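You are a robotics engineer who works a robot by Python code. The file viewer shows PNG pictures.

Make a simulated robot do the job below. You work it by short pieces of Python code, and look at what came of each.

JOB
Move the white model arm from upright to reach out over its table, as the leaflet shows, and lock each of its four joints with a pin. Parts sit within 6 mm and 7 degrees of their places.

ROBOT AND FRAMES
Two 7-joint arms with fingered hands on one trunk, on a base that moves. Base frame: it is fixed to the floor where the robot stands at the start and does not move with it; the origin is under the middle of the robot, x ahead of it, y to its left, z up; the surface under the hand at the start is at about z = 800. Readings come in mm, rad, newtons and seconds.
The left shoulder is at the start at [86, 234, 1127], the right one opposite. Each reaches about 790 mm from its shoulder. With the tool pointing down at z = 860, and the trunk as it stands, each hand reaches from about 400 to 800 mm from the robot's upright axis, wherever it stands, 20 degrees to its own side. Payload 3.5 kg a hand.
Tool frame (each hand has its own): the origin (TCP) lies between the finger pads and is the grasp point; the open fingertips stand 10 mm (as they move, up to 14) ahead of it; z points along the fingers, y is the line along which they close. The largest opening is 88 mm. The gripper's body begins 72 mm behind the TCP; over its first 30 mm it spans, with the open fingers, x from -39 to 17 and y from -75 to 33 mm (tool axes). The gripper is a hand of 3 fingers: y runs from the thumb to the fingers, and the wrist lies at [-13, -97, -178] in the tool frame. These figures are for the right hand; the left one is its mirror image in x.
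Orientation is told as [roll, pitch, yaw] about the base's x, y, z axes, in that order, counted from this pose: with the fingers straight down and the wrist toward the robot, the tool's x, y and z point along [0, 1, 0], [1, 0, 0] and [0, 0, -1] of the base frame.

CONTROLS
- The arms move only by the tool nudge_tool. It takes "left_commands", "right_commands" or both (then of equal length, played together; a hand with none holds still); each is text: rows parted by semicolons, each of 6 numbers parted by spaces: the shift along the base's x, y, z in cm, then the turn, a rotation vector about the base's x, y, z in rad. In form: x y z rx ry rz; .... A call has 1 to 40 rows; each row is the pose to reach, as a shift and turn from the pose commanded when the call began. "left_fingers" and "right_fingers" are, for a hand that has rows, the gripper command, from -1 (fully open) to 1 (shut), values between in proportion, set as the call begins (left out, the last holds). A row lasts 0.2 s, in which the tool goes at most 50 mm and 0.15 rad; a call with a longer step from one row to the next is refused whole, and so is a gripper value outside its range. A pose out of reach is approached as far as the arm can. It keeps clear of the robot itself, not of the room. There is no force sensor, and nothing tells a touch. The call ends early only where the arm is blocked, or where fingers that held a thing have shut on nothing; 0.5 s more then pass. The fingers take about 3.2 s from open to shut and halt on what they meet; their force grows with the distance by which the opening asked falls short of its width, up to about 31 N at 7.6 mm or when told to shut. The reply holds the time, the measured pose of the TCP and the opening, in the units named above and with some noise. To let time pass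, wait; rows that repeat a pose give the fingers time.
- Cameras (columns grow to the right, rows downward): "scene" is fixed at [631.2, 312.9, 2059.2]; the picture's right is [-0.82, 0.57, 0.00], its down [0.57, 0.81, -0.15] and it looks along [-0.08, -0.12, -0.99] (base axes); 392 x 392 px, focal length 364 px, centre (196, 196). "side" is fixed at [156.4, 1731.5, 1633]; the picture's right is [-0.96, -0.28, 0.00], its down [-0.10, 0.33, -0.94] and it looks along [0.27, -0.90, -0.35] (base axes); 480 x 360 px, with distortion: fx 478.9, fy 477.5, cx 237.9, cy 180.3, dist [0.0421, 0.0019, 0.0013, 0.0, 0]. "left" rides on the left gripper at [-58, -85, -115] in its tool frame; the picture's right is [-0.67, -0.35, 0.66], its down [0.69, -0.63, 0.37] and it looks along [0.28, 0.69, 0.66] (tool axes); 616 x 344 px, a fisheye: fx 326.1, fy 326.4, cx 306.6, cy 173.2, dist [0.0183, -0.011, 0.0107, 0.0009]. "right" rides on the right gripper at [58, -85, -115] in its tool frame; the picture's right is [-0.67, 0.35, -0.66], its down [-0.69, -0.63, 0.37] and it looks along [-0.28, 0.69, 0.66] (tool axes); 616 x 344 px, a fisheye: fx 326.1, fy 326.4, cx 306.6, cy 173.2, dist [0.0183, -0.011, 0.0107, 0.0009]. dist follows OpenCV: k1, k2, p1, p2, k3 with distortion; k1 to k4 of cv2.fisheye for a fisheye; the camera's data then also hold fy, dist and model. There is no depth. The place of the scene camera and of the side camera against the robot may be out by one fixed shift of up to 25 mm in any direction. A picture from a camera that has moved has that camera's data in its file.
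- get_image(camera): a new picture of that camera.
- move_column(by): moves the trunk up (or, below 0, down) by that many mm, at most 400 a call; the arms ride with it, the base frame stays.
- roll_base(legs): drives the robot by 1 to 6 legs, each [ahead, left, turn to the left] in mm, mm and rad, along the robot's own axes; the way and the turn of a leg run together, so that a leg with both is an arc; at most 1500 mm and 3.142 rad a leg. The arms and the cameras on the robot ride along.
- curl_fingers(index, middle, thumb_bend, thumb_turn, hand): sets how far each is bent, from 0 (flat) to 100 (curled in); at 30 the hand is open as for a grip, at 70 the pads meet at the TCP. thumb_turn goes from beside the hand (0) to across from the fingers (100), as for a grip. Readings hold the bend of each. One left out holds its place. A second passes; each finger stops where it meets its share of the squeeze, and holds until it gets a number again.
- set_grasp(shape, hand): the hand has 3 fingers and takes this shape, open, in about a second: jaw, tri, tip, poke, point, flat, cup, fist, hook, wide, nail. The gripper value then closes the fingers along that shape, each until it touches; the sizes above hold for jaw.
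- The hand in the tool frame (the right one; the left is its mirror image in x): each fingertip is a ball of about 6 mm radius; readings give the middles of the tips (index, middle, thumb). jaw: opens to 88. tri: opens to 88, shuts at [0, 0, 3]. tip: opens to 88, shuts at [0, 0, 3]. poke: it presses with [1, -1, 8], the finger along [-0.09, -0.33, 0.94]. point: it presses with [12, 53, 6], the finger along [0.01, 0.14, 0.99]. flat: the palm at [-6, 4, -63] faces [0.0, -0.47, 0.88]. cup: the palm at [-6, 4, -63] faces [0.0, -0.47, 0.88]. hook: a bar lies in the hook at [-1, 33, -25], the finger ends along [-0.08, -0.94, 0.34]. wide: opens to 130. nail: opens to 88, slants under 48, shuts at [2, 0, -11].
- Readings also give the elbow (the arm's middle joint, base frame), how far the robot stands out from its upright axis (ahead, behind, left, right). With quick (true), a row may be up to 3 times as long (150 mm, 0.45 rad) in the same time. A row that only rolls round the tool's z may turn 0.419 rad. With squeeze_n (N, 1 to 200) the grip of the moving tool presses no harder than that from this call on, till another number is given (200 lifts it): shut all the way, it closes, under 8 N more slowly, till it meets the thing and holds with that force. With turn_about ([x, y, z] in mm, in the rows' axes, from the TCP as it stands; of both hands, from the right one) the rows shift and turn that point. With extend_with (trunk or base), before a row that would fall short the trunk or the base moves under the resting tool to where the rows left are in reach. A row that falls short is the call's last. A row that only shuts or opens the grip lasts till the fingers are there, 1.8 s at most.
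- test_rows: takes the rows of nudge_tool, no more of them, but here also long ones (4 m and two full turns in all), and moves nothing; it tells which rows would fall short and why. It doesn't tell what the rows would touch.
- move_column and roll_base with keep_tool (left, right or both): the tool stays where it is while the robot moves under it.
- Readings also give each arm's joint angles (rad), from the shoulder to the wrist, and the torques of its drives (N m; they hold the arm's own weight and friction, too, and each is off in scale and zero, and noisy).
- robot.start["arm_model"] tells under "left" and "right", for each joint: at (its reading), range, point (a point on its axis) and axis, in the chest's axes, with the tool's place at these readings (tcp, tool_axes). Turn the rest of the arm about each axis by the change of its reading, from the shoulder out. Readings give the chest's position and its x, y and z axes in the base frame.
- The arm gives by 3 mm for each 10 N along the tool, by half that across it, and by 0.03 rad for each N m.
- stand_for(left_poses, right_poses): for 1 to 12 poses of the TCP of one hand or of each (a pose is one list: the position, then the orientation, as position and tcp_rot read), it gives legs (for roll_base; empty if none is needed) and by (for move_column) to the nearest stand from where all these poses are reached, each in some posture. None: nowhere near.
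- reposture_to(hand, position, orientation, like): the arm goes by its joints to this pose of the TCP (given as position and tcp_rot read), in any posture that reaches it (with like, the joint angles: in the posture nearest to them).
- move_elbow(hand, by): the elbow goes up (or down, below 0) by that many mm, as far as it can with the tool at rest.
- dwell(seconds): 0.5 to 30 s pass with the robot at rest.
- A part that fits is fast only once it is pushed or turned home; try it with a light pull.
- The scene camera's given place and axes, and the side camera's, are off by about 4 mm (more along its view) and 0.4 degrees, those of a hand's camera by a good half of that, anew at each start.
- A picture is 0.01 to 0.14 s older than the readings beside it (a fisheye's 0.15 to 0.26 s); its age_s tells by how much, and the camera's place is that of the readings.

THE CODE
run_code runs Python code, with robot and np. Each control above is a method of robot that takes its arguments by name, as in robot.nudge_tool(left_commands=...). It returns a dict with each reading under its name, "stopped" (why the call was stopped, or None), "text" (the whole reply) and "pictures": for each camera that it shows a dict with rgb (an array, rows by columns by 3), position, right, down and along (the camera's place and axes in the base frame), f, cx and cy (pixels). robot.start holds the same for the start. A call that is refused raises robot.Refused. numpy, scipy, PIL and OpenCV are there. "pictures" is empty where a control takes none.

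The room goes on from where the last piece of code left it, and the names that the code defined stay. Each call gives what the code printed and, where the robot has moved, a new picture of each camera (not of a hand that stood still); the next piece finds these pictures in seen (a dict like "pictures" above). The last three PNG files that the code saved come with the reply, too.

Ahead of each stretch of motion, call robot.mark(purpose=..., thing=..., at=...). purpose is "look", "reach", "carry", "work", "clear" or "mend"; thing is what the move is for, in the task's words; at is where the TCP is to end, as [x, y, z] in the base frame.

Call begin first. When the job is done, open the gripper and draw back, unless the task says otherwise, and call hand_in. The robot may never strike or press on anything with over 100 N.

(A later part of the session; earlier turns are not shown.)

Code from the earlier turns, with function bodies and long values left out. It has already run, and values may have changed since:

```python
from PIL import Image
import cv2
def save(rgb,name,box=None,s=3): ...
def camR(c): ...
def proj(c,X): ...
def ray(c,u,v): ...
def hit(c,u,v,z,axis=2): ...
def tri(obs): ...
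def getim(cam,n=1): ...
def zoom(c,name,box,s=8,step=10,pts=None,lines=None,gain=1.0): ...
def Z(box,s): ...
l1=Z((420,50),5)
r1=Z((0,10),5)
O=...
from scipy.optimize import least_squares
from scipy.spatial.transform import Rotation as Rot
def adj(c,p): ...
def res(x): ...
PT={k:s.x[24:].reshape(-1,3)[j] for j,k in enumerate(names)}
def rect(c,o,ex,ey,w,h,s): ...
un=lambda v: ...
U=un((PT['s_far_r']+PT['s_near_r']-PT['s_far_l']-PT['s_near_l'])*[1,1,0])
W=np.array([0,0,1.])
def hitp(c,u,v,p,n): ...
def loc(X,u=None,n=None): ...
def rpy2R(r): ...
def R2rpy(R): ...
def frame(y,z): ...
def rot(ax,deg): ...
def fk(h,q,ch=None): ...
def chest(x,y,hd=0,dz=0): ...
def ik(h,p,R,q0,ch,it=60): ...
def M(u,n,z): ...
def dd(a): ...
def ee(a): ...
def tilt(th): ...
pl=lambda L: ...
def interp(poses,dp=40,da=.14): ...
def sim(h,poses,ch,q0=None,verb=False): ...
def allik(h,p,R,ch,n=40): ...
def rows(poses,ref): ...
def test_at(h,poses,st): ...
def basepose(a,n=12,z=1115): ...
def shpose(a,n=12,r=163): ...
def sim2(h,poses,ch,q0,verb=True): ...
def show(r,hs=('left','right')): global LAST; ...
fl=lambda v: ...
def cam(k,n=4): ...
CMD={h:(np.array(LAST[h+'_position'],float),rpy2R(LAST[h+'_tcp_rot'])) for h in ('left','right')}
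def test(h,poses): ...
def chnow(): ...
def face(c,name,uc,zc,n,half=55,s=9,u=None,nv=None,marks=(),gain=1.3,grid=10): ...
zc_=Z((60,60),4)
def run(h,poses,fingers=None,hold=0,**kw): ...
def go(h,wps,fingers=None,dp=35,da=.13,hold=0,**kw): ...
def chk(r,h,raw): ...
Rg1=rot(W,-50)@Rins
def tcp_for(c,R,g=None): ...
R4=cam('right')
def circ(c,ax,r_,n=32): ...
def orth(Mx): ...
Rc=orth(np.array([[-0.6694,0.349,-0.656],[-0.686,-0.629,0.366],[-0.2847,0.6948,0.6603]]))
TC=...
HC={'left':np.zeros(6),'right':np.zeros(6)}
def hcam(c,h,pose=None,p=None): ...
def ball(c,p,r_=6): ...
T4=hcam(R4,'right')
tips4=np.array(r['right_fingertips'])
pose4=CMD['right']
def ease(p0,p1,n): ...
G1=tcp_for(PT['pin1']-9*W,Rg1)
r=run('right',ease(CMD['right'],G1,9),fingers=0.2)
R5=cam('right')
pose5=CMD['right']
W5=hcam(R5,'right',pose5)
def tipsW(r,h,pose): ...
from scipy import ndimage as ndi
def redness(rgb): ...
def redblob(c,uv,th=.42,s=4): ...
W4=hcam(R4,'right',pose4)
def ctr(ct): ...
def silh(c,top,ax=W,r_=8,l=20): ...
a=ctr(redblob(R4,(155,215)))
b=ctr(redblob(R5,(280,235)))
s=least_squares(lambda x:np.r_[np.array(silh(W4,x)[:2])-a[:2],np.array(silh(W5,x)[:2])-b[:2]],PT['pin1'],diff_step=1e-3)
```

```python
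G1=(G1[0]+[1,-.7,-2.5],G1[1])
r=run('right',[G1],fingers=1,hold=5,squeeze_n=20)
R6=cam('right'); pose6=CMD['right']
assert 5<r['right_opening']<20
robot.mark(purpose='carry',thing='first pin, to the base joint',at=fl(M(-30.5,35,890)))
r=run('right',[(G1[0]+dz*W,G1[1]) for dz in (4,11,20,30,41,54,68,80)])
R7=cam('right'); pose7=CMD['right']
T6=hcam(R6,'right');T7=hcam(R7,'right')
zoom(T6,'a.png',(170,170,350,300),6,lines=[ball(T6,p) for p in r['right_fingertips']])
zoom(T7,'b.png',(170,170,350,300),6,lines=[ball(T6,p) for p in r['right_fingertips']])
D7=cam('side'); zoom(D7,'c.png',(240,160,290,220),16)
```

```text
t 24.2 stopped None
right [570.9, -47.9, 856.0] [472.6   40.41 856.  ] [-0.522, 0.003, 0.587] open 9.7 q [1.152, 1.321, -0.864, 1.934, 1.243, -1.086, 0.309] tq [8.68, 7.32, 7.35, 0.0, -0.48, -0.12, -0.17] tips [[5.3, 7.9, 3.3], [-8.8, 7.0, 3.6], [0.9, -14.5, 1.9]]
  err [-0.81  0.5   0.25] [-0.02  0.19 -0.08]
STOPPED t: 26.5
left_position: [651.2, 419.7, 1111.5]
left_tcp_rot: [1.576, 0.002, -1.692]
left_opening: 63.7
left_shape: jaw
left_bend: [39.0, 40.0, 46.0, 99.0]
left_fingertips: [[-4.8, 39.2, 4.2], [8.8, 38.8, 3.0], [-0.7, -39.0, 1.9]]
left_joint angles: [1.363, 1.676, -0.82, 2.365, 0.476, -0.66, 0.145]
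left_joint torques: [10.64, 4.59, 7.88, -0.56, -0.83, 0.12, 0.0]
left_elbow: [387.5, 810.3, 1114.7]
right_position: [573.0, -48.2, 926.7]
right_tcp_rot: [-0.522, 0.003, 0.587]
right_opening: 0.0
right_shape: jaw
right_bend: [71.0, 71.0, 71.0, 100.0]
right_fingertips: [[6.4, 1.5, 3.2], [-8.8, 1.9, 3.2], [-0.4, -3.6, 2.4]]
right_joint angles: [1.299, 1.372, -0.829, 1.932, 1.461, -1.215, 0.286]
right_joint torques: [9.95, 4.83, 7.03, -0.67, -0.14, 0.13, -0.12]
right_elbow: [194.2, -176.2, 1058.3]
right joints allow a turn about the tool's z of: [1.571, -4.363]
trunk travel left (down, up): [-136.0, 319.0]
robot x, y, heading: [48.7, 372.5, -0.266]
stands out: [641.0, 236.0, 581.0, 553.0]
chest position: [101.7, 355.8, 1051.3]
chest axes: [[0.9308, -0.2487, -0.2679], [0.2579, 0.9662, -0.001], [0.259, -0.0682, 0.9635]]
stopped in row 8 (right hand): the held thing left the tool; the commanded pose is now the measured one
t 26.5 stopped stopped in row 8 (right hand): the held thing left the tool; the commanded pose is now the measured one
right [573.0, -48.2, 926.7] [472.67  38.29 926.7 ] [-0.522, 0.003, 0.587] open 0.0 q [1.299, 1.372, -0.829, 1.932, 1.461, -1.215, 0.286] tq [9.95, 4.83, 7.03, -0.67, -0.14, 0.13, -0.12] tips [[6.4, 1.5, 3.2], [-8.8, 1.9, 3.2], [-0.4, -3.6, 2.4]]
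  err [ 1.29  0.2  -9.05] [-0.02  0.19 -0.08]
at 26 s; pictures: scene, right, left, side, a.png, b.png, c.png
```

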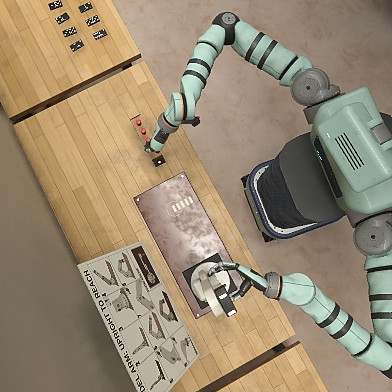

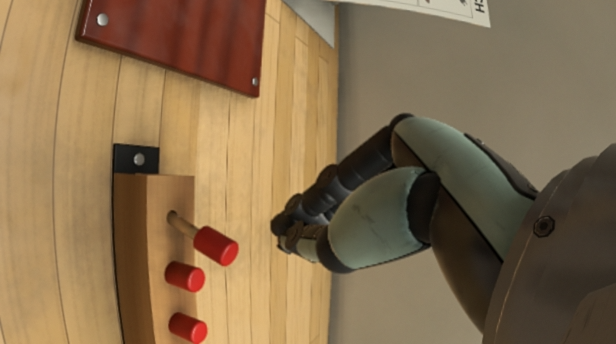

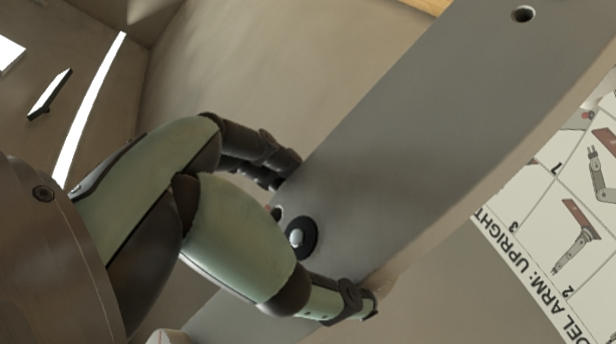

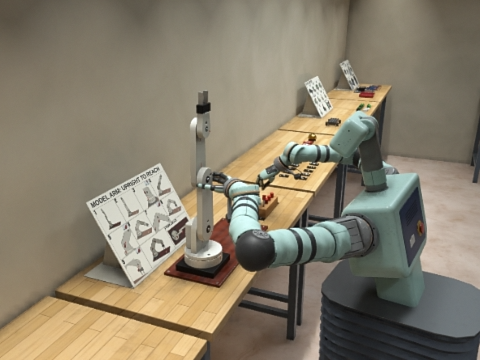

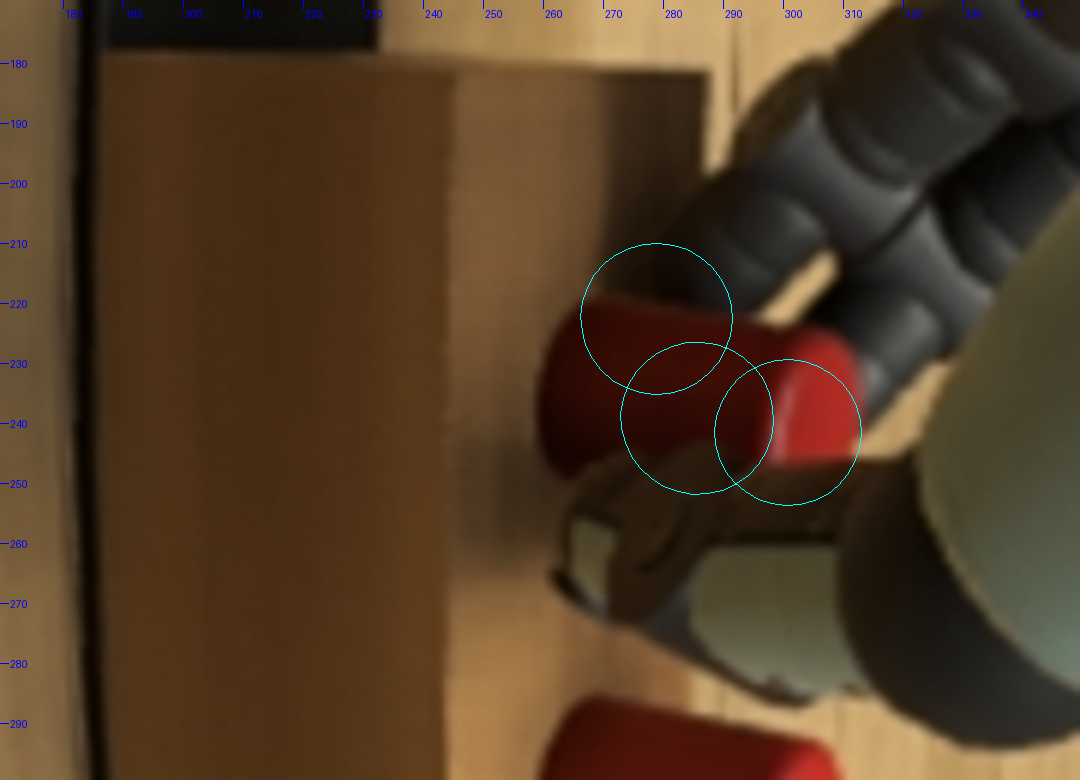

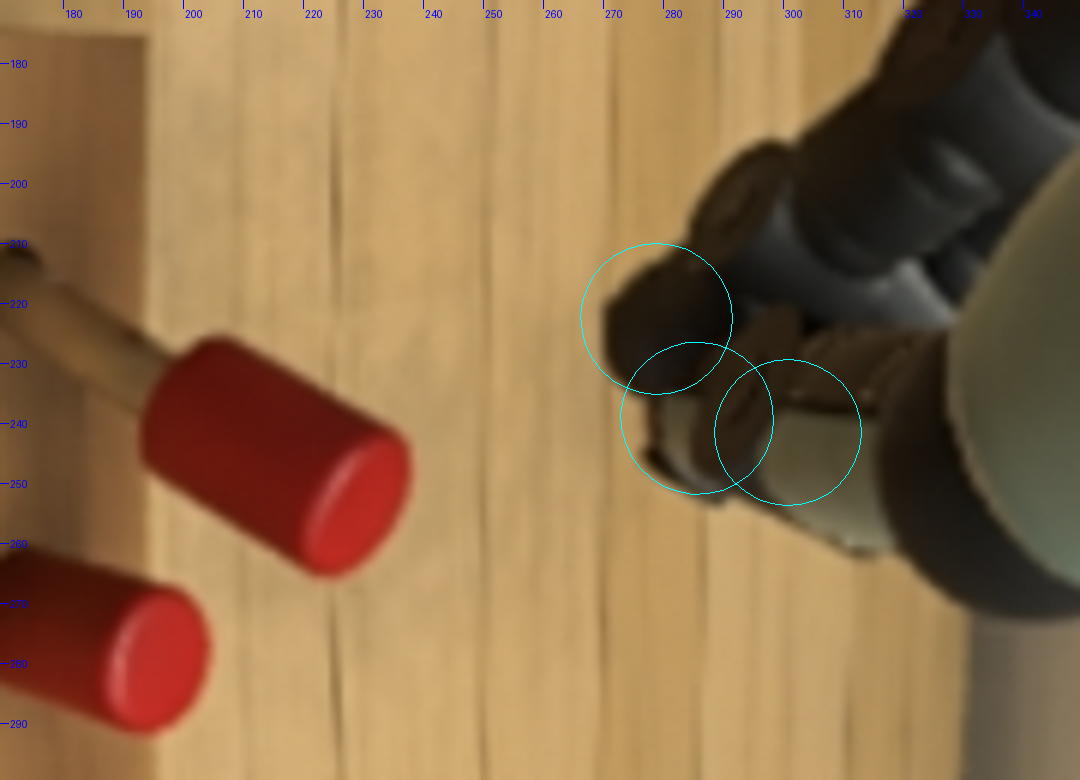

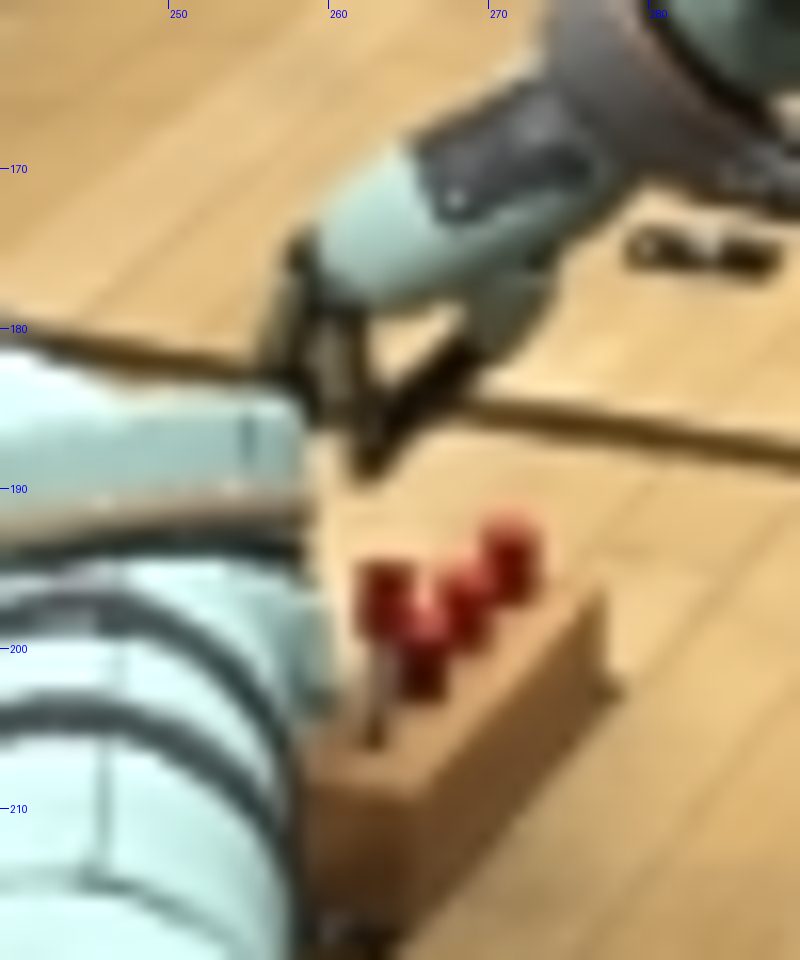

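```python
S7=cam('scene'); zoom(S7,'a.png',(130,120,175,170),20)
W7=hcam(R7,'right',pose7); zoom(W7,'b.png',(140,180,260,344),6,lines=[circ(PT['pin%d'%i]-dz*W,W,7.5) for i in (2,3) for dz in (0,20)]+[circ(PT['pin1']-20*W,W,4)],gain=1.3)
print(pose7[0],pose6[0])
zoom(R7,'c.png',(155,195,245,275),11,gain=1.5)
```

```text
[573.  -48.2 926.7] [571.71 -48.4  855.75]
at 26 s; pictures: a.png, b.png, c.png
```

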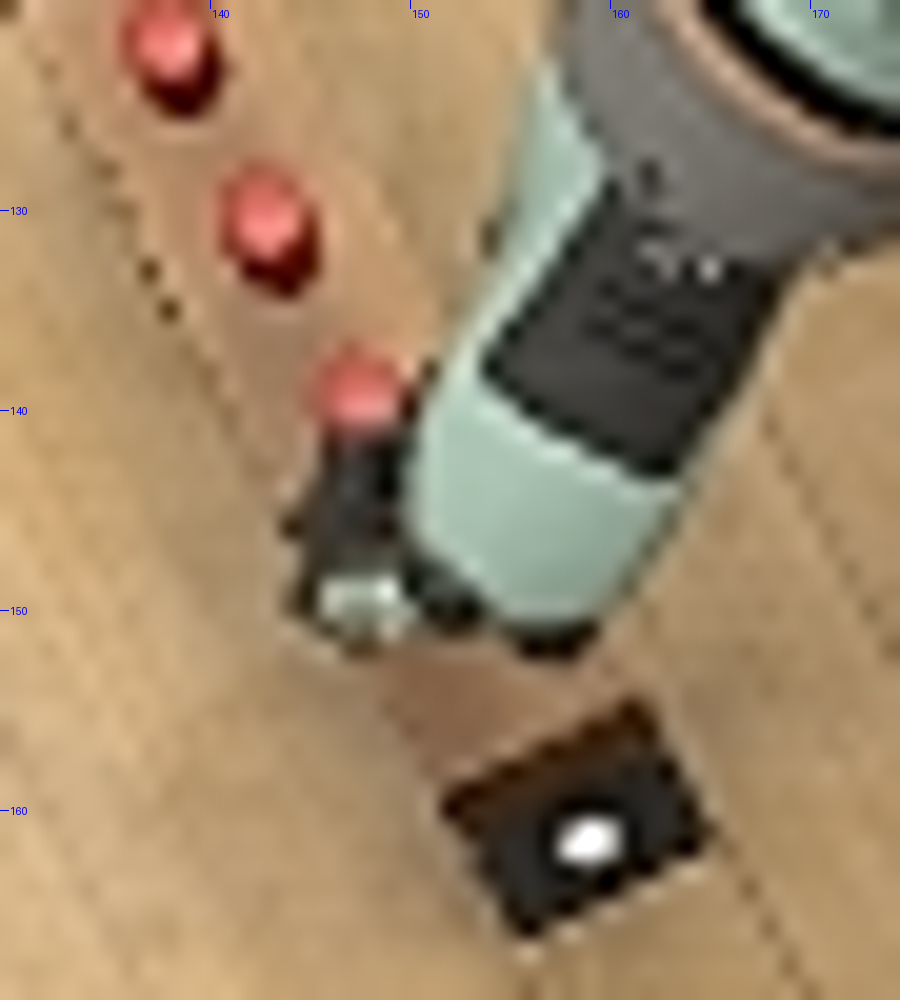

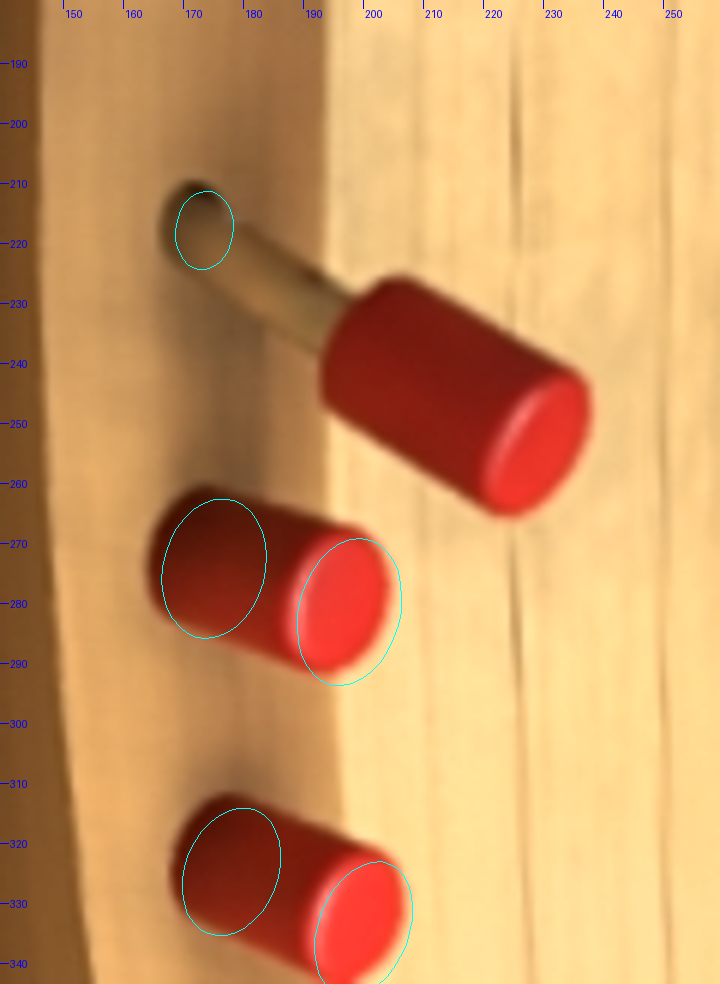

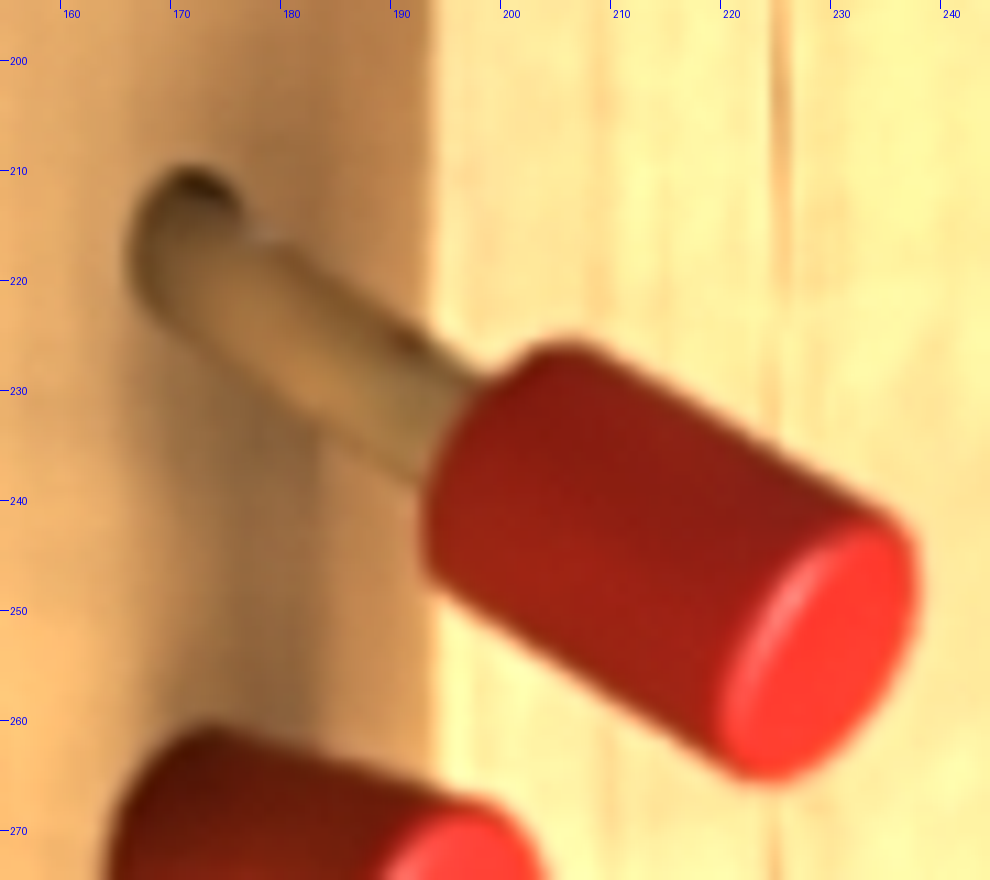

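```python
tips6=np.array([[5.3, 7.9, 3.3], [-8.8, 7.0, 3.6], [0.9, -14.5, 1.9]])
def gam(c,g=.55): c=dict(c); c['rgb']=(255*(c['rgb']/255.)**g).astype(np.uint8); return c
zoom(gam(T6),'a.png',(245,195,335,290),11,lines=[ball(T6,p,5) for p in tips6])
zoom(gam(R5,.8),'b.png',(170,60,340,260),5)
zoom(gam(R4,.8),'c.png',(60,10,260,200),5)
```

```text
at 26 s; pictures: a.png, b.png, c.png
```

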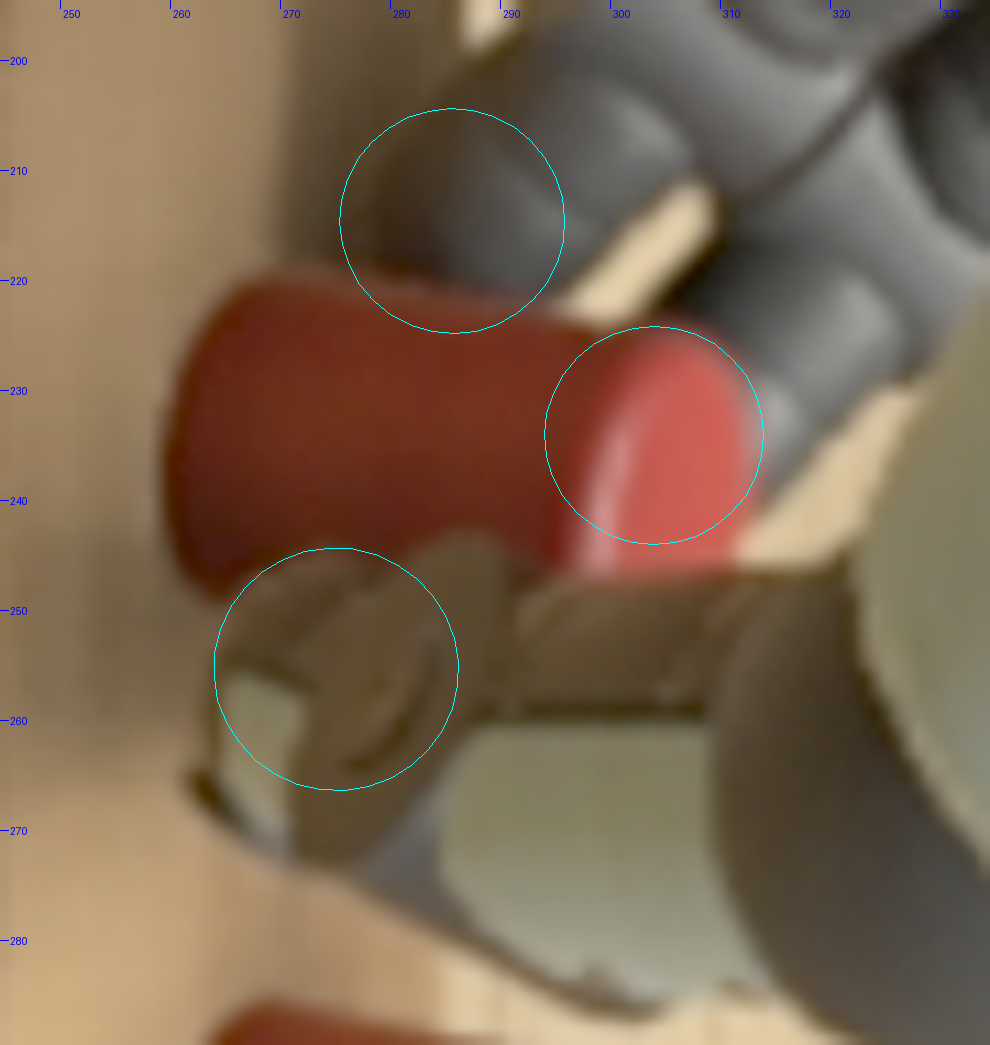

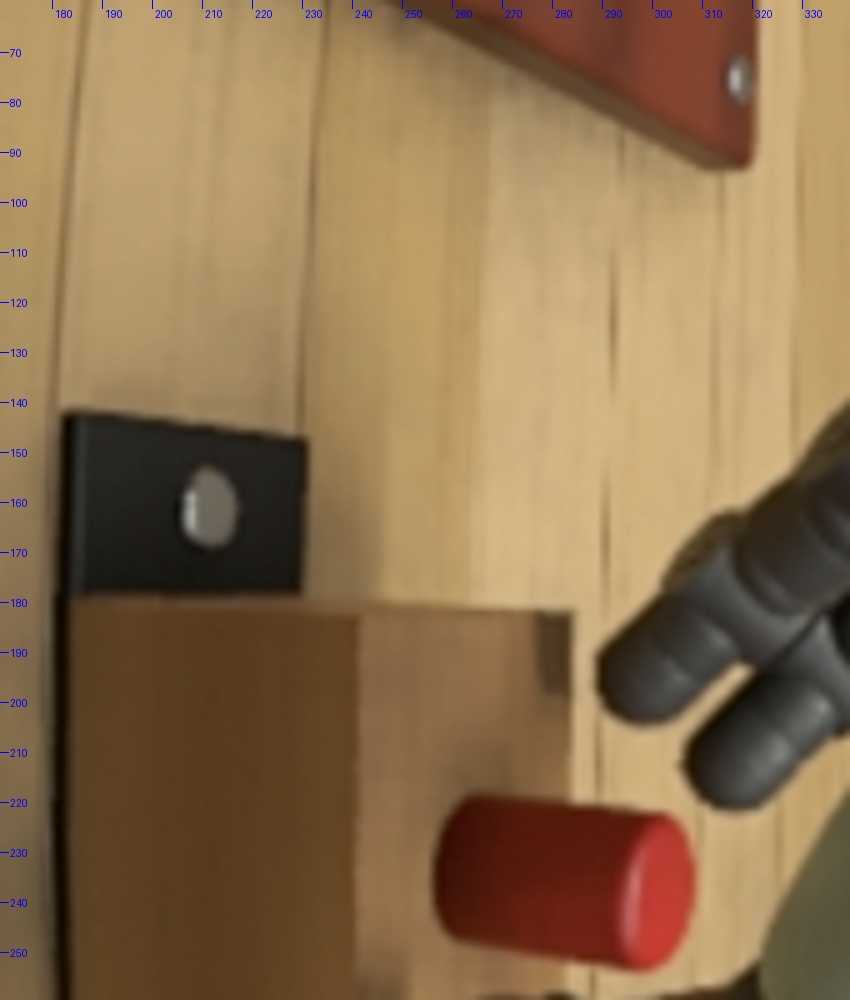

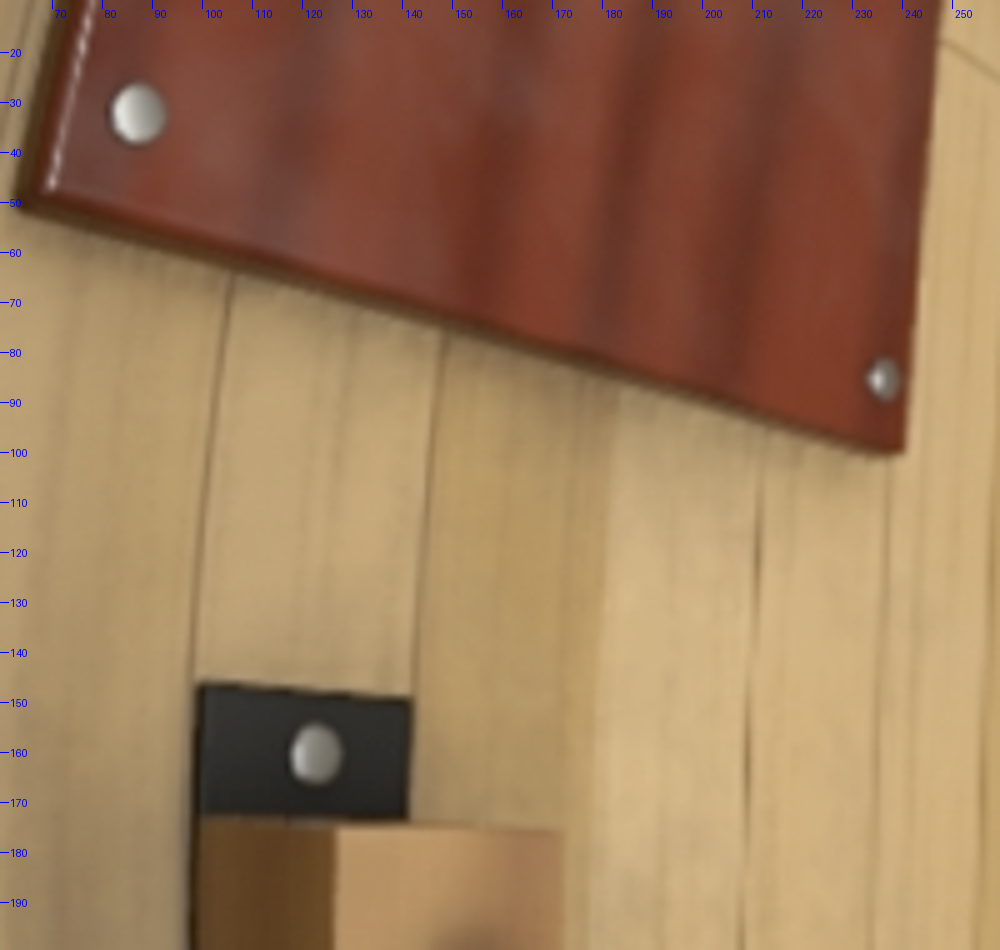

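```python
z4=Z((60,10),5);z4b=Z((120,190),6);z5=Z((170,60),5);z7=Z((140,180),6)
def RD(p,rp): return (np.array(p,float),rpy2R(rp))
V={ 'r0':('right',RD(robot.start['right_position'],robot.start['right_tcp_rot']),{**{k:O[k]['right'] for k in O if 'right' in O[k]},'rn':r1(311,541),'rf':r1(420,478)}),
 'l0':('left',RD(robot.start['left_position'],robot.start['left_tcp_rot']),{**{k:O[k]['left'] for k in O if 'left' in O[k]},'rn':l1(806,443),'rf':l1(699,337),'pf':l1(653,453)}),
 'r1':('right',RD([431.2,5.6,1094.9],[-0.001,0.001,-0.26]),{k:zc_(*p) for k,p in dict(bar1=(202,177),s_far_r=(517,161),s_near_r=(268,492),pin1=(690,548),pin2=(774,608),pin3=(855,665),pin4=(931,717),rn=(573,567),rf=(620,482),rackscrew=(530,540),pf=(533,485)).items()}),
 'r4':('right',RD([571.3,-46.3,951.8],[-0.524,0.004,0.587]),dict(s_near_r=z4(137,113),s_far_r=z4(883,379),rackscrew=z4(316,753),rn=z4(335,827),rf=z4(563,830),pf=z4(412,697),pin1=z4b(306,167),pin2=z4b(315,492),pin3=z4b(333,790))),
 'r5':('right',RD([570.3,-46.3,857.6],[-0.522,0.003,0.587]),dict(s_far_r=z5(739,78),rackscrew=z5(210,507),rn=z5(359,612),rf=z5(574,611),pf=z5(308,437),pin1=z5(658,891))),
}
TIPOBS=[([4.8,48.1,1.9],(315.6,163.2)),([-9.3,49.0,3.2],(330.6,180.2)),([5.6,23.5,3.8],(297.5,194.5)),([-8.8,22.7,2.5],(315.8,211.5)),([-0.4,-50.4,1.4],(242,326))]
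def ba(V,tipw=1.):
    nm=sorted({k for v in V.values() for k in v[2]}); vs=list(V)
    X0=np.array([tri([(hcam(R4,V[v][0],V[v][1]),*V[v][2][k]) for v in vs if k in V[v][2]])[0] for k in nm])
    def unpack(x):
        hc={'right':x[:6],'left':x[6:12]}; d=x[12:12+6*len(vs)].reshape(-1,6); X=dict(zip(nm,x[12+6*len(vs):].reshape(-1,3)))
        ps={v:(V[v][1][0]+d[i,:3],Rot.from_rotvec(d[i,3:]).as_matrix()@V[v][1][1]) for i,v in enumerate(vs)}
        return hc,d,X,ps
    def res(x):
        hc,d,X,ps=unpack(x); r=[]
        for v in vs:
            c=hcam(R4,V[v][0],ps[v],hc[V[v][0]]); ks=list(V[v][2]); r+=list(((proj(c,[X[k] for k in ks])-[V[v][2][k] for k in ks])/.35).ravel())
        c=hcam(R4,'right',None,hc['right'])
        for p,uv in TIPOBS: r+=list((proj(c,p)[0]-uv)/1.5*tipw)
        r+=list((d/[1,1,1,.003,.003,.003]).ravel())
        for h in hc: r+=list(hc[h]/[2,2,3.5,.004,.004,.004])
        return np.array(r)
    s=least_squares(res,np.r_[np.zeros(12+6*len(vs)),X0.ravel()],x_scale='jac'); print('cost',s.cost); return unpack(s.x)
hc,d,X,ps=ba(V)
print(hc['right'][:3],np.degrees(hc['right'][3:]),hc['left'][:3],np.degrees(hc['left'][3:])); print(np.c_[d[:,:3],np.degrees(d[:,3:])])
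for k in X: print(k,X[k],X[k]-PT[k] if k in PT else '')
print('pin1 top in tool5',ps['r5'][1].T@(X['pin1']-ps['r5'][0]),' -9:',ps['r5'][1].T@(X['pin1']-9*W-ps['r5'][0]), np.linalg.norm(X['rn']-X['rf']))
c5=hcam(R5,'right',ps['r5'],hc['right']); print(np.linalg.norm(X['pin1']-10*W-c5['position']))
zoom(c5,'a.png',(245,205,325,265),12,lines=[circ(X['pin1']-dz*W,W,7.5) for dz in (0,20)])
```

```text
cost 13.554583992781511
[-0.45  0.2  -0.92] [-0.06  0.19 -0.03] [-0.36 -0.09  0.74] [-0.11 -0.09  0.05]
[[ 0.16  0.08  0.07 -0.02  0.01 -0.  ]
 [ 0.09  0.06  0.03  0.07  0.02  0.04]
 [ 0.96  0.28  0.32 -0.04 -0.02  0.08]
 [-1.3  -0.3  -0.63  0.05 -0.1  -0.02]
 [ 0.09 -0.12  0.21 -0.02 -0.02 -0.05]]
bar1 [627.87 153.58 809.04] [ 2.04  2.18 -5.97]
bar2 [611.6  155.48 809.06] [ 1.88  2.14 -5.94]
bar3 [595.4  157.33 808.89] [ 1.68  2.2  -6.05]
pf [597.77  -6.28 801.65] 
pin1 [573.65 -49.74 861.14] [ 1.39  0.28 -4.27]
pin2 [569.58 -85.47 861.45] [ 1.36  0.14 -4.27]
pin3 [ 565.27 -121.23  861.49] [ 1.1  -0.25 -3.68]
pin4 [ 561.23 -156.68  861.73] [ 1.03 -0.52 -3.76]
rackscrew [577.23 -13.59 803.42] [ 2.01  0.15 -6.62]
rf [595.17 -25.87 840.48] 
rn [556.56 -21.5  839.89] 
s_far_r [713.9   57.42 810.08] [ 3.63  1.55 -6.94]
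s_near_r [539.93  76.04 810.61] [ 0.98  1.22 -5.36]
pin1 top in tool5 [-5.63  0.87 -0.61]  -9: [-1.13  0.9   7.19] 38.861483858991264
162.4014305874037
at 26 s; pictures: a.png
```

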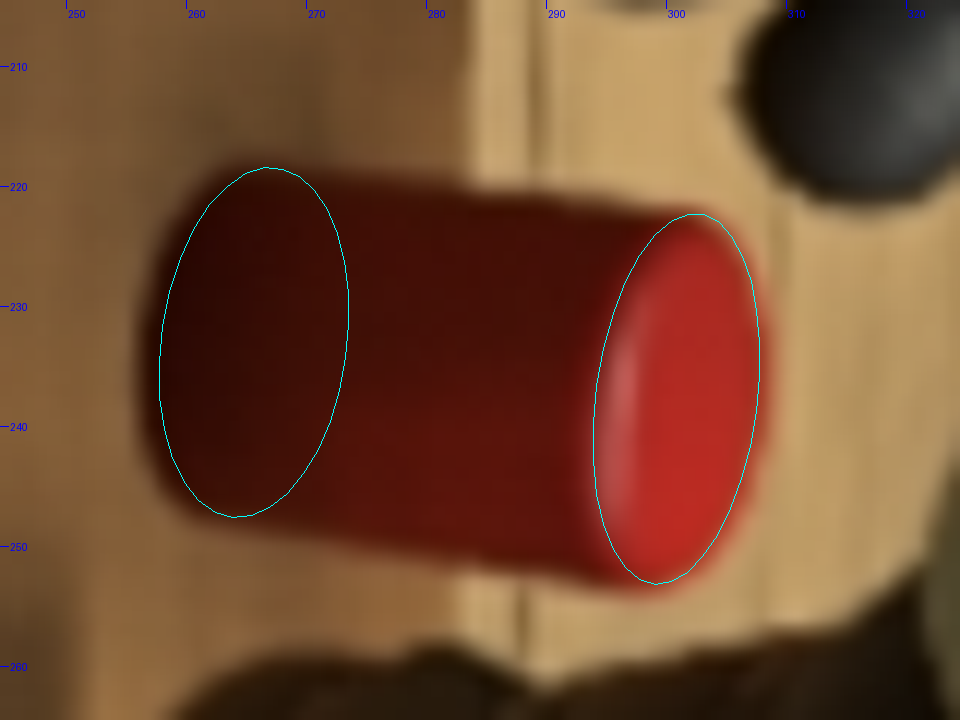

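```python
z7c=Z((155,195),11)
zoom(gam(R7,.8),'a.png',(80,0,280,200),5)
def blobc(c,uv,w=9):
    # centre of a grey screw head on dark/red ground
    u,v=int(uv[0]),int(uv[1]); a=c['rgb'][max(v-w,0):v+w+1,u-w:u+w+1,2].astype(float); m=cv2.resize(a,None,fx=4,fy=4,interpolation=cv2.INTER_CUBIC)>np.median(a)+25
    yy,xx=np.nonzero(m); return (xx.mean()+.5)/4-.5+u-w,(yy.mean()+.5)/4-.5+max(v-w,0)
o7=dict(rackscrew=blobc(R7,(138,159)),s_near_r=blobc(R7,(103,19)),s_far_r=blobc(R7,(255,81),4),pin2=z7(338,630)); print(o7)
V['r7']=('right',pose7,o7)
hc,d,X,ps=ba(V); print(np.c_[d[:,:3],np.degrees(d[:,3:])]); HC.update(hc); PIN={i:X['pin%d'%i] for i in (1,2,3,4)}
c7=hcam(R7,'right',ps['r7'])
hole=hit(c7,*z7c(186,247),840.2); print('hole',hole,PIN[1])
ct=redblob(R7,(212,245),th=.36); 
def hullres(c,top,ax,ct,r_=8,l=21.5):
    uv=proj(c,np.vstack([circ(top,ax,r_-.7,48),circ(top-.8*ax,ax,r_,48),circ(top-(l-.8)*ax,ax,r_,48),circ(top-l*ax,ax,r_-.7,48)]))
    from scipy.spatial import ConvexHull
    E=ConvexHull(uv).equations; return (ct@E[:,:2].T+E[:,2]).max(1)
ct2=redblob(R7,(180,275),th=.36)
s=least_squares(lambda x:hullres(c7,PIN[2]+x[0]*W+x[1]*U,W,ct2,x[2],x[3]),[0,0,8,21]); print('pin2 fit',s.x,s.fun.std()); rr,ll=s.x[2:]
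def f(x): return hullres(c7,x[:3],un([x[3],x[4],1]),ct,rr,ll)
s=least_squares(f,np.r_[hole+[0,-15,42],0,-.35]); top=s.x[:3]; ax=un([*s.x[3:],1]); print(top,ax,s.fun.std(),'at rack top',top-ax*(top[2]-840.2)/ax[2],(top[2]-840.2)/ax[2])
print(proj(D7,[top-11*ax,top,hole]))
```

```text
{'rackscrew': (np.float64(138.51171393341554), np.float64(158.86868064118372)), 's_near_r': (np.float64(101.89493865030676), np.float64(19.307933630786394)), 's_far_r': (np.float64(253.6225), np.float64(80.97833333333334)), 'pin2': (195.83333333333334, 284.5)}
cost 38.46823359633653
[[ 0.09  0.1   0.07  0.03  0.03 -0.02]
 [ 0.11 -0.04  0.04  0.06  0.03  0.03]
 [ 0.94 -0.01  0.53 -0.04 -0.02  0.04]
 [-1.59 -0.79 -0.06  0.12 -0.02 -0.06]
 [ 0.11 -0.57  0.7   0.03  0.06 -0.  ]
 [ 0.35  1.3  -1.3  -0.22 -0.2   0.04]]
hole [574.02 -48.89 840.2 ] [573.09 -50.03 861.94]
pin2 fit [ 0.58 -2.21  7.23 21.62] 0.1993390534133151
[573.49 -64.54 886.97] [ 0.03 -0.33  0.94] 0.17961598572191337 at rack top [571.89 -48.27 840.2 ] 49.54565959561362
[[263.33 198.32]
 [263.5  195.68]
 [262.26 207.45]]
at 26 s; pictures: a.png
```

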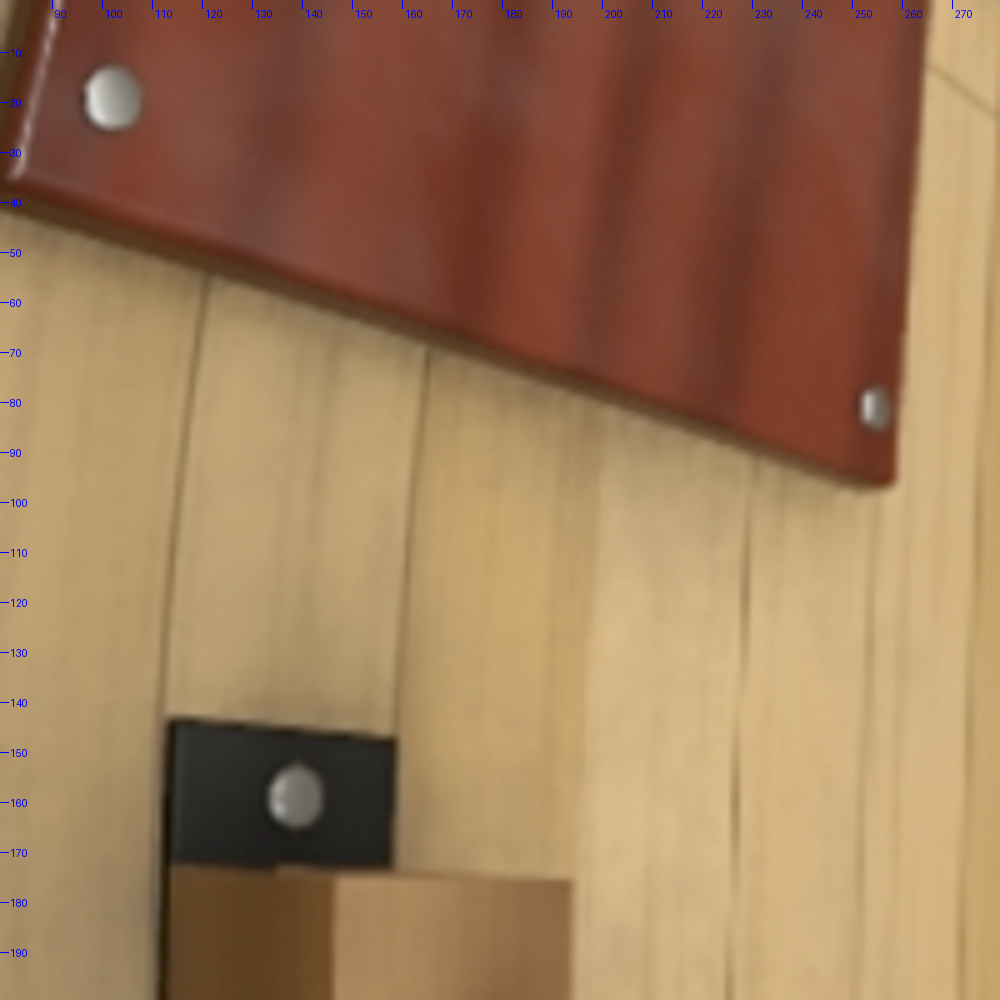

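```python
z7d=Z((80,0),5)
V['r7'][2].update(pin2=z7(339,601),rn=z7d(333,874),rf=z7d(573,879),pf=z7d(396,737),s_far_r=z7d(875,407))
hc,d,X,ps=ba(V); print(np.c_[d[:,:3],np.degrees(d[:,3:])],hc); HC.update(hc); PIN={i:X['pin%d'%i] for i in (1,2,3,4)}; print(PIN)
c7=hcam(R7,'right',ps['r7']); ZR=(X['rn'][2]+X['rf'][2])/2
hole=hit(c7,*z7c(186,247),ZR); print('hole',hole,PIN[1])
s=least_squares(lambda x:hullres(c7,PIN[2]+x[0]*W+x[1]*U,W,ct2,x[2],x[3]),[0,0,8,21]); print('pin2 fit',s.x,s.fun.std()); rr,ll=s.x[2:]
c5=hcam(R5,'right',ps['r5']); ct5=redblob(R5,(280,235),th=.4)
s=least_squares(lambda x:hullres(c5,PIN[1]+x[0]*W+x[1]*U,W,ct5,x[2],x[3]),[0,0,8,21]); print('pin1 fit',s.x,s.fun.std())
def f(x):
    ax=un([x[3],x[4],1]); b=x[:3]-ax*(x[2]-ZR)/ax[2]
    return np.r_[hullres(c7,x[:3],ax,ct,rr,ll),(b-hole-[0,-1,0])[:2]*2]
s=least_squares(f,np.r_[hole+[0,-15,42],0,-.35]); top=s.x[:3]; ax=un([*s.x[3:],1]); print(top,ax,s.fun.std(),'at rack top',top-ax*(top[2]-ZR)/ax[2],(top[2]-ZR)/ax[2])
print(proj(D7,[top-11*ax,top,hole]))
print(R5['rgb'][214:258,288])
```

```text
cost 16.37121066535326
[[ 0.21  0.03  0.09 -0.02 -0.01 -0.01]
 [ 0.11  0.05  0.05  0.07  0.02  0.04]
 [ 1.04  0.25  0.35 -0.04 -0.03  0.07]
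 [-1.12 -0.38 -0.55  0.06 -0.1  -0.03]
 [ 0.09 -0.15  0.43 -0.05 -0.02 -0.06]
 [-0.34  0.19 -0.38  0.01 -0.    0.01]] {'right': array([-0.49,  0.17, -1.04, -0.  ,  0.  , -0.  ]), 'left': array([-0.42, -0.22,  0.72, -0.  , -0.  ,  0.  ])}
{1: array([573.75, -49.78, 861.31]), 2: array([569.72, -85.57, 861.47]), 3: array([ 565.4 , -121.27,  861.6 ]), 4: array([ 561.35, -156.72,  861.87])}
hole [573.62 -49.8  840.31] [573.75 -49.78 861.31]
pin2 fit [ 0.4   0.25  7.33 21.96] 0.2026256950748964
pin1 fit [ 0.54  0.25  7.26 21.85] 0.21945001273787224
[574.41 -66.24 886.18] [ 0.02 -0.32  0.95] 0.17900669516720802 at rack top [573.52 -50.67 840.31] 48.43899690663837
[[263.17 198.32]
 [263.37 195.68]
 [262.41 207.35]]
[[181 148 101]
 [182 148 101]
 [183 149 100]
 [184 151 101]
 [184 151 103]
 [179 145 101]
 [145 109  74]
 [ 87  47  23]
 [ 62  17   2]
 [ 65  15   4]
 [ 67  16   6]
 [ 68  15   6]
 [ 67  15   5]
 [ 68  15   6]
 [ 68  15   6]
 [ 69  17   7]
 [ 69  17   7]
 [ 69  16   7]
 [ 70  16   7]
 [ 71  17   7]
 [ 73  17   8]
 [ 77  19   9]
 [ 78  17   8]
 [ 81  19   9]
 [ 83  19  10]
 [ 86  20  11]
 [ 88  20  11]
 [ 89  20  11]
 [ 89  19  11]
 [ 88  19  10]
 [ 88  19  10]
 [ 91  20  11]
 [ 90  20  11]
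 [ 90  20  11]
 [ 92  21  12]
 [ 91  21  11]
 [ 88  20   9]
 [ 84  23   7]
 [105  53  29]
 [148 105  70]
 [149 113  70]
 [140 106  61]
 [138 105  59]
 [140 108  62]]
at 26 s; pictures: none, as the robot has not moved
```

```python
im=Image.new('RGB',(1100,1000))
for i,c in enumerate((R5,R6)):
    zoom(gam(c,.7),'t.png',(230,172,330,262),5.5); im.paste(Image.open('t.png'),(550*i,0))
    rr_=dict(c); rr_['rgb']=np.repeat(np.clip(redness(c['rgb'])*400,0,255).astype(np.uint8)[...,None],3,2); zoom(rr_,'t.png',(230,172,330,262),5.5); im.paste(Image.open('t.png'),(550*i,500))
im.save('a.png')
for c in (R5,R6):
    print(c['rgb'][236,250:266,1],c['rgb'][236,302:320,0]); print(c['rgb'][190,236:250,1],c['rgb'][186,280:292,1])
```

```text
[92 91 93 94 95 85 49 14  7  8 10 10 11 11 12 12] [176 176 176 176 173 166 164 183 195 199 193 187 183 183 179 176 179 184]
[49 48 47 47 48 60 77 82 83 82 81 83 83 83] [ 41  40  37  46  90 138 159 164 164 165 156 142]
[72 71 68 67 65 64 66 66 61 31  7  4  6  7  7  8] [161 157 161 165 168 170 173 176 176 171 161 137 106  81  67  63  76 121]
[52 53 54 54 55 54 55 53 58 67 80 85 84 85] [ 37  39  40  40  39  37  39  67 112 160 169 146]
at 26 s; pictures: t.png, a.png
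```

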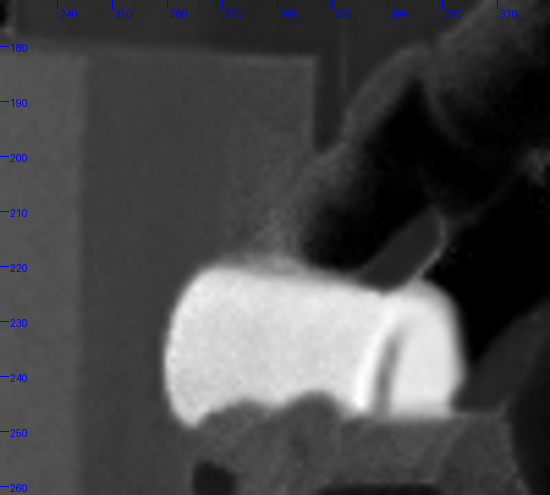

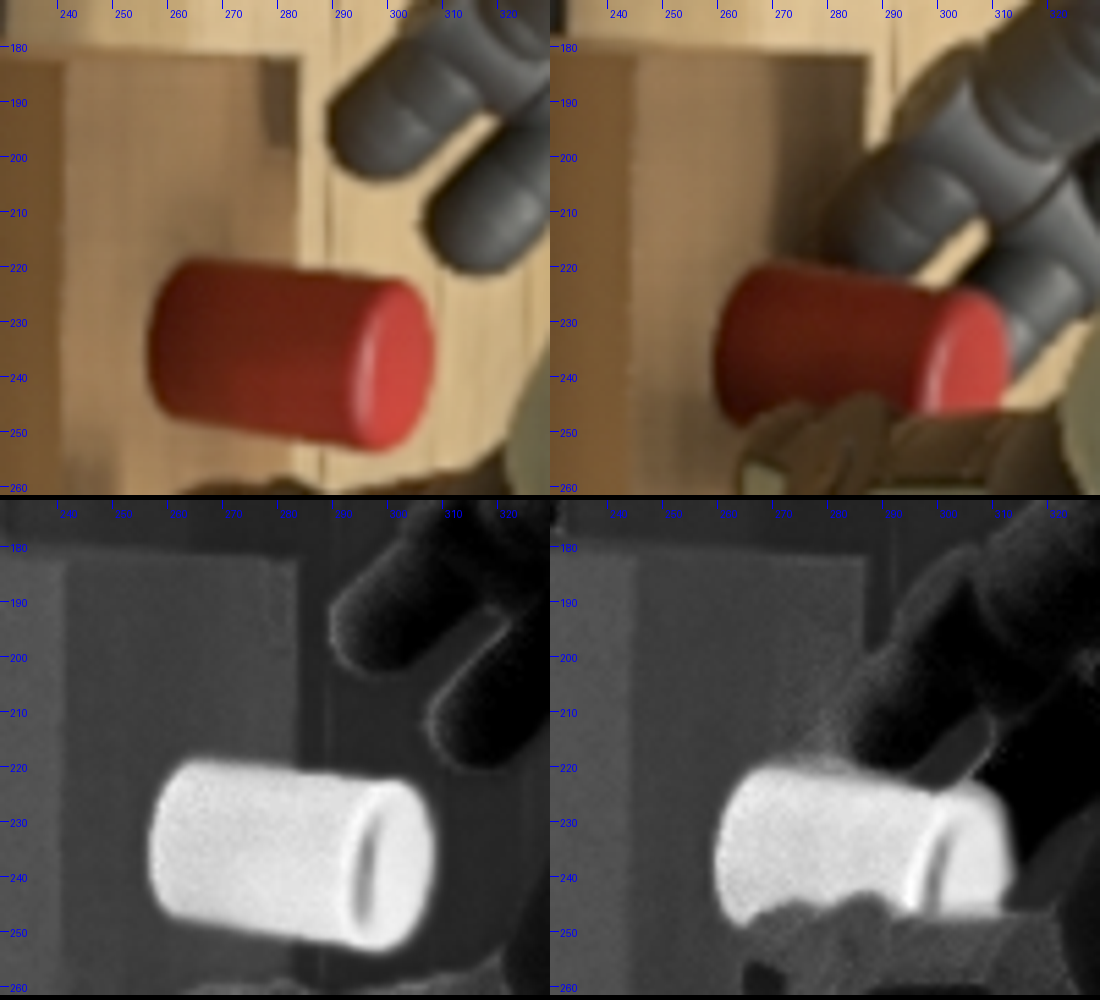

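```python
def rmin(a,b):
    a=un(a);b=un(b);v=np.cross(a,b); return Rot.from_rotvec(un(v)*np.arctan2(np.linalg.norm(v),a@b)).as_matrix() if np.linalg.norm(v)>1e-9 else np.eye(3)
Rg=rmin(W,ax)@rot(W,-50)@frame(-U,tilt(13))
GC=np.array([-1.3,0,3.])
G=tcp_for(top-12*ax,Rg); Gp=tcp_for(top+22*ax,Rg)
robot.mark(purpose='mend',thing='first pin',at=fl(G[0]))
pth=ease(CMD['right'],Gp,7)+ease(Gp,G,5); print(test('right',pth))
r=run('right',pth,fingers=0.25)
R8=cam('right'); pose8=CMD['right']; W8=hcam(R8,'right',pose8)
def pinlines(top,ax,l=32): return [circ(top,ax,8),circ(top-22*ax,ax,8),circ(top-(22+l)*ax,ax,3),[top,top-(22+l)*ax]]
zoom(gam(W8,.8),'a.png',(200,170,340,300),7,lines=pinlines(top,ax,26.4)+[ball(W8,p,5) for p in tipsW(r,'right',pose8)])
```

```text
every row is in reach
t 29.3 stopped None
right [572.6, -63.1, 878.0] [487.53  37.06 878.  ] [0.061, -0.164, 0.563] open 31.6 q [1.114, 1.307, -0.712, 1.541, 2.154, -1.084, -0.183] tq [10.39, 7.53, 7.13, 0.78, 0.21, 0.3, -0.09] tips [[4.8, 22.2, 3.9], [-9.7, 22.4, 4.1], [-0.4, -23.1, 2.6]]
  err [-0.56 -1.4   0.16] [ 0.14  0.07 -0.08]
at 29 s; pictures: scene, right, side, a.png
```

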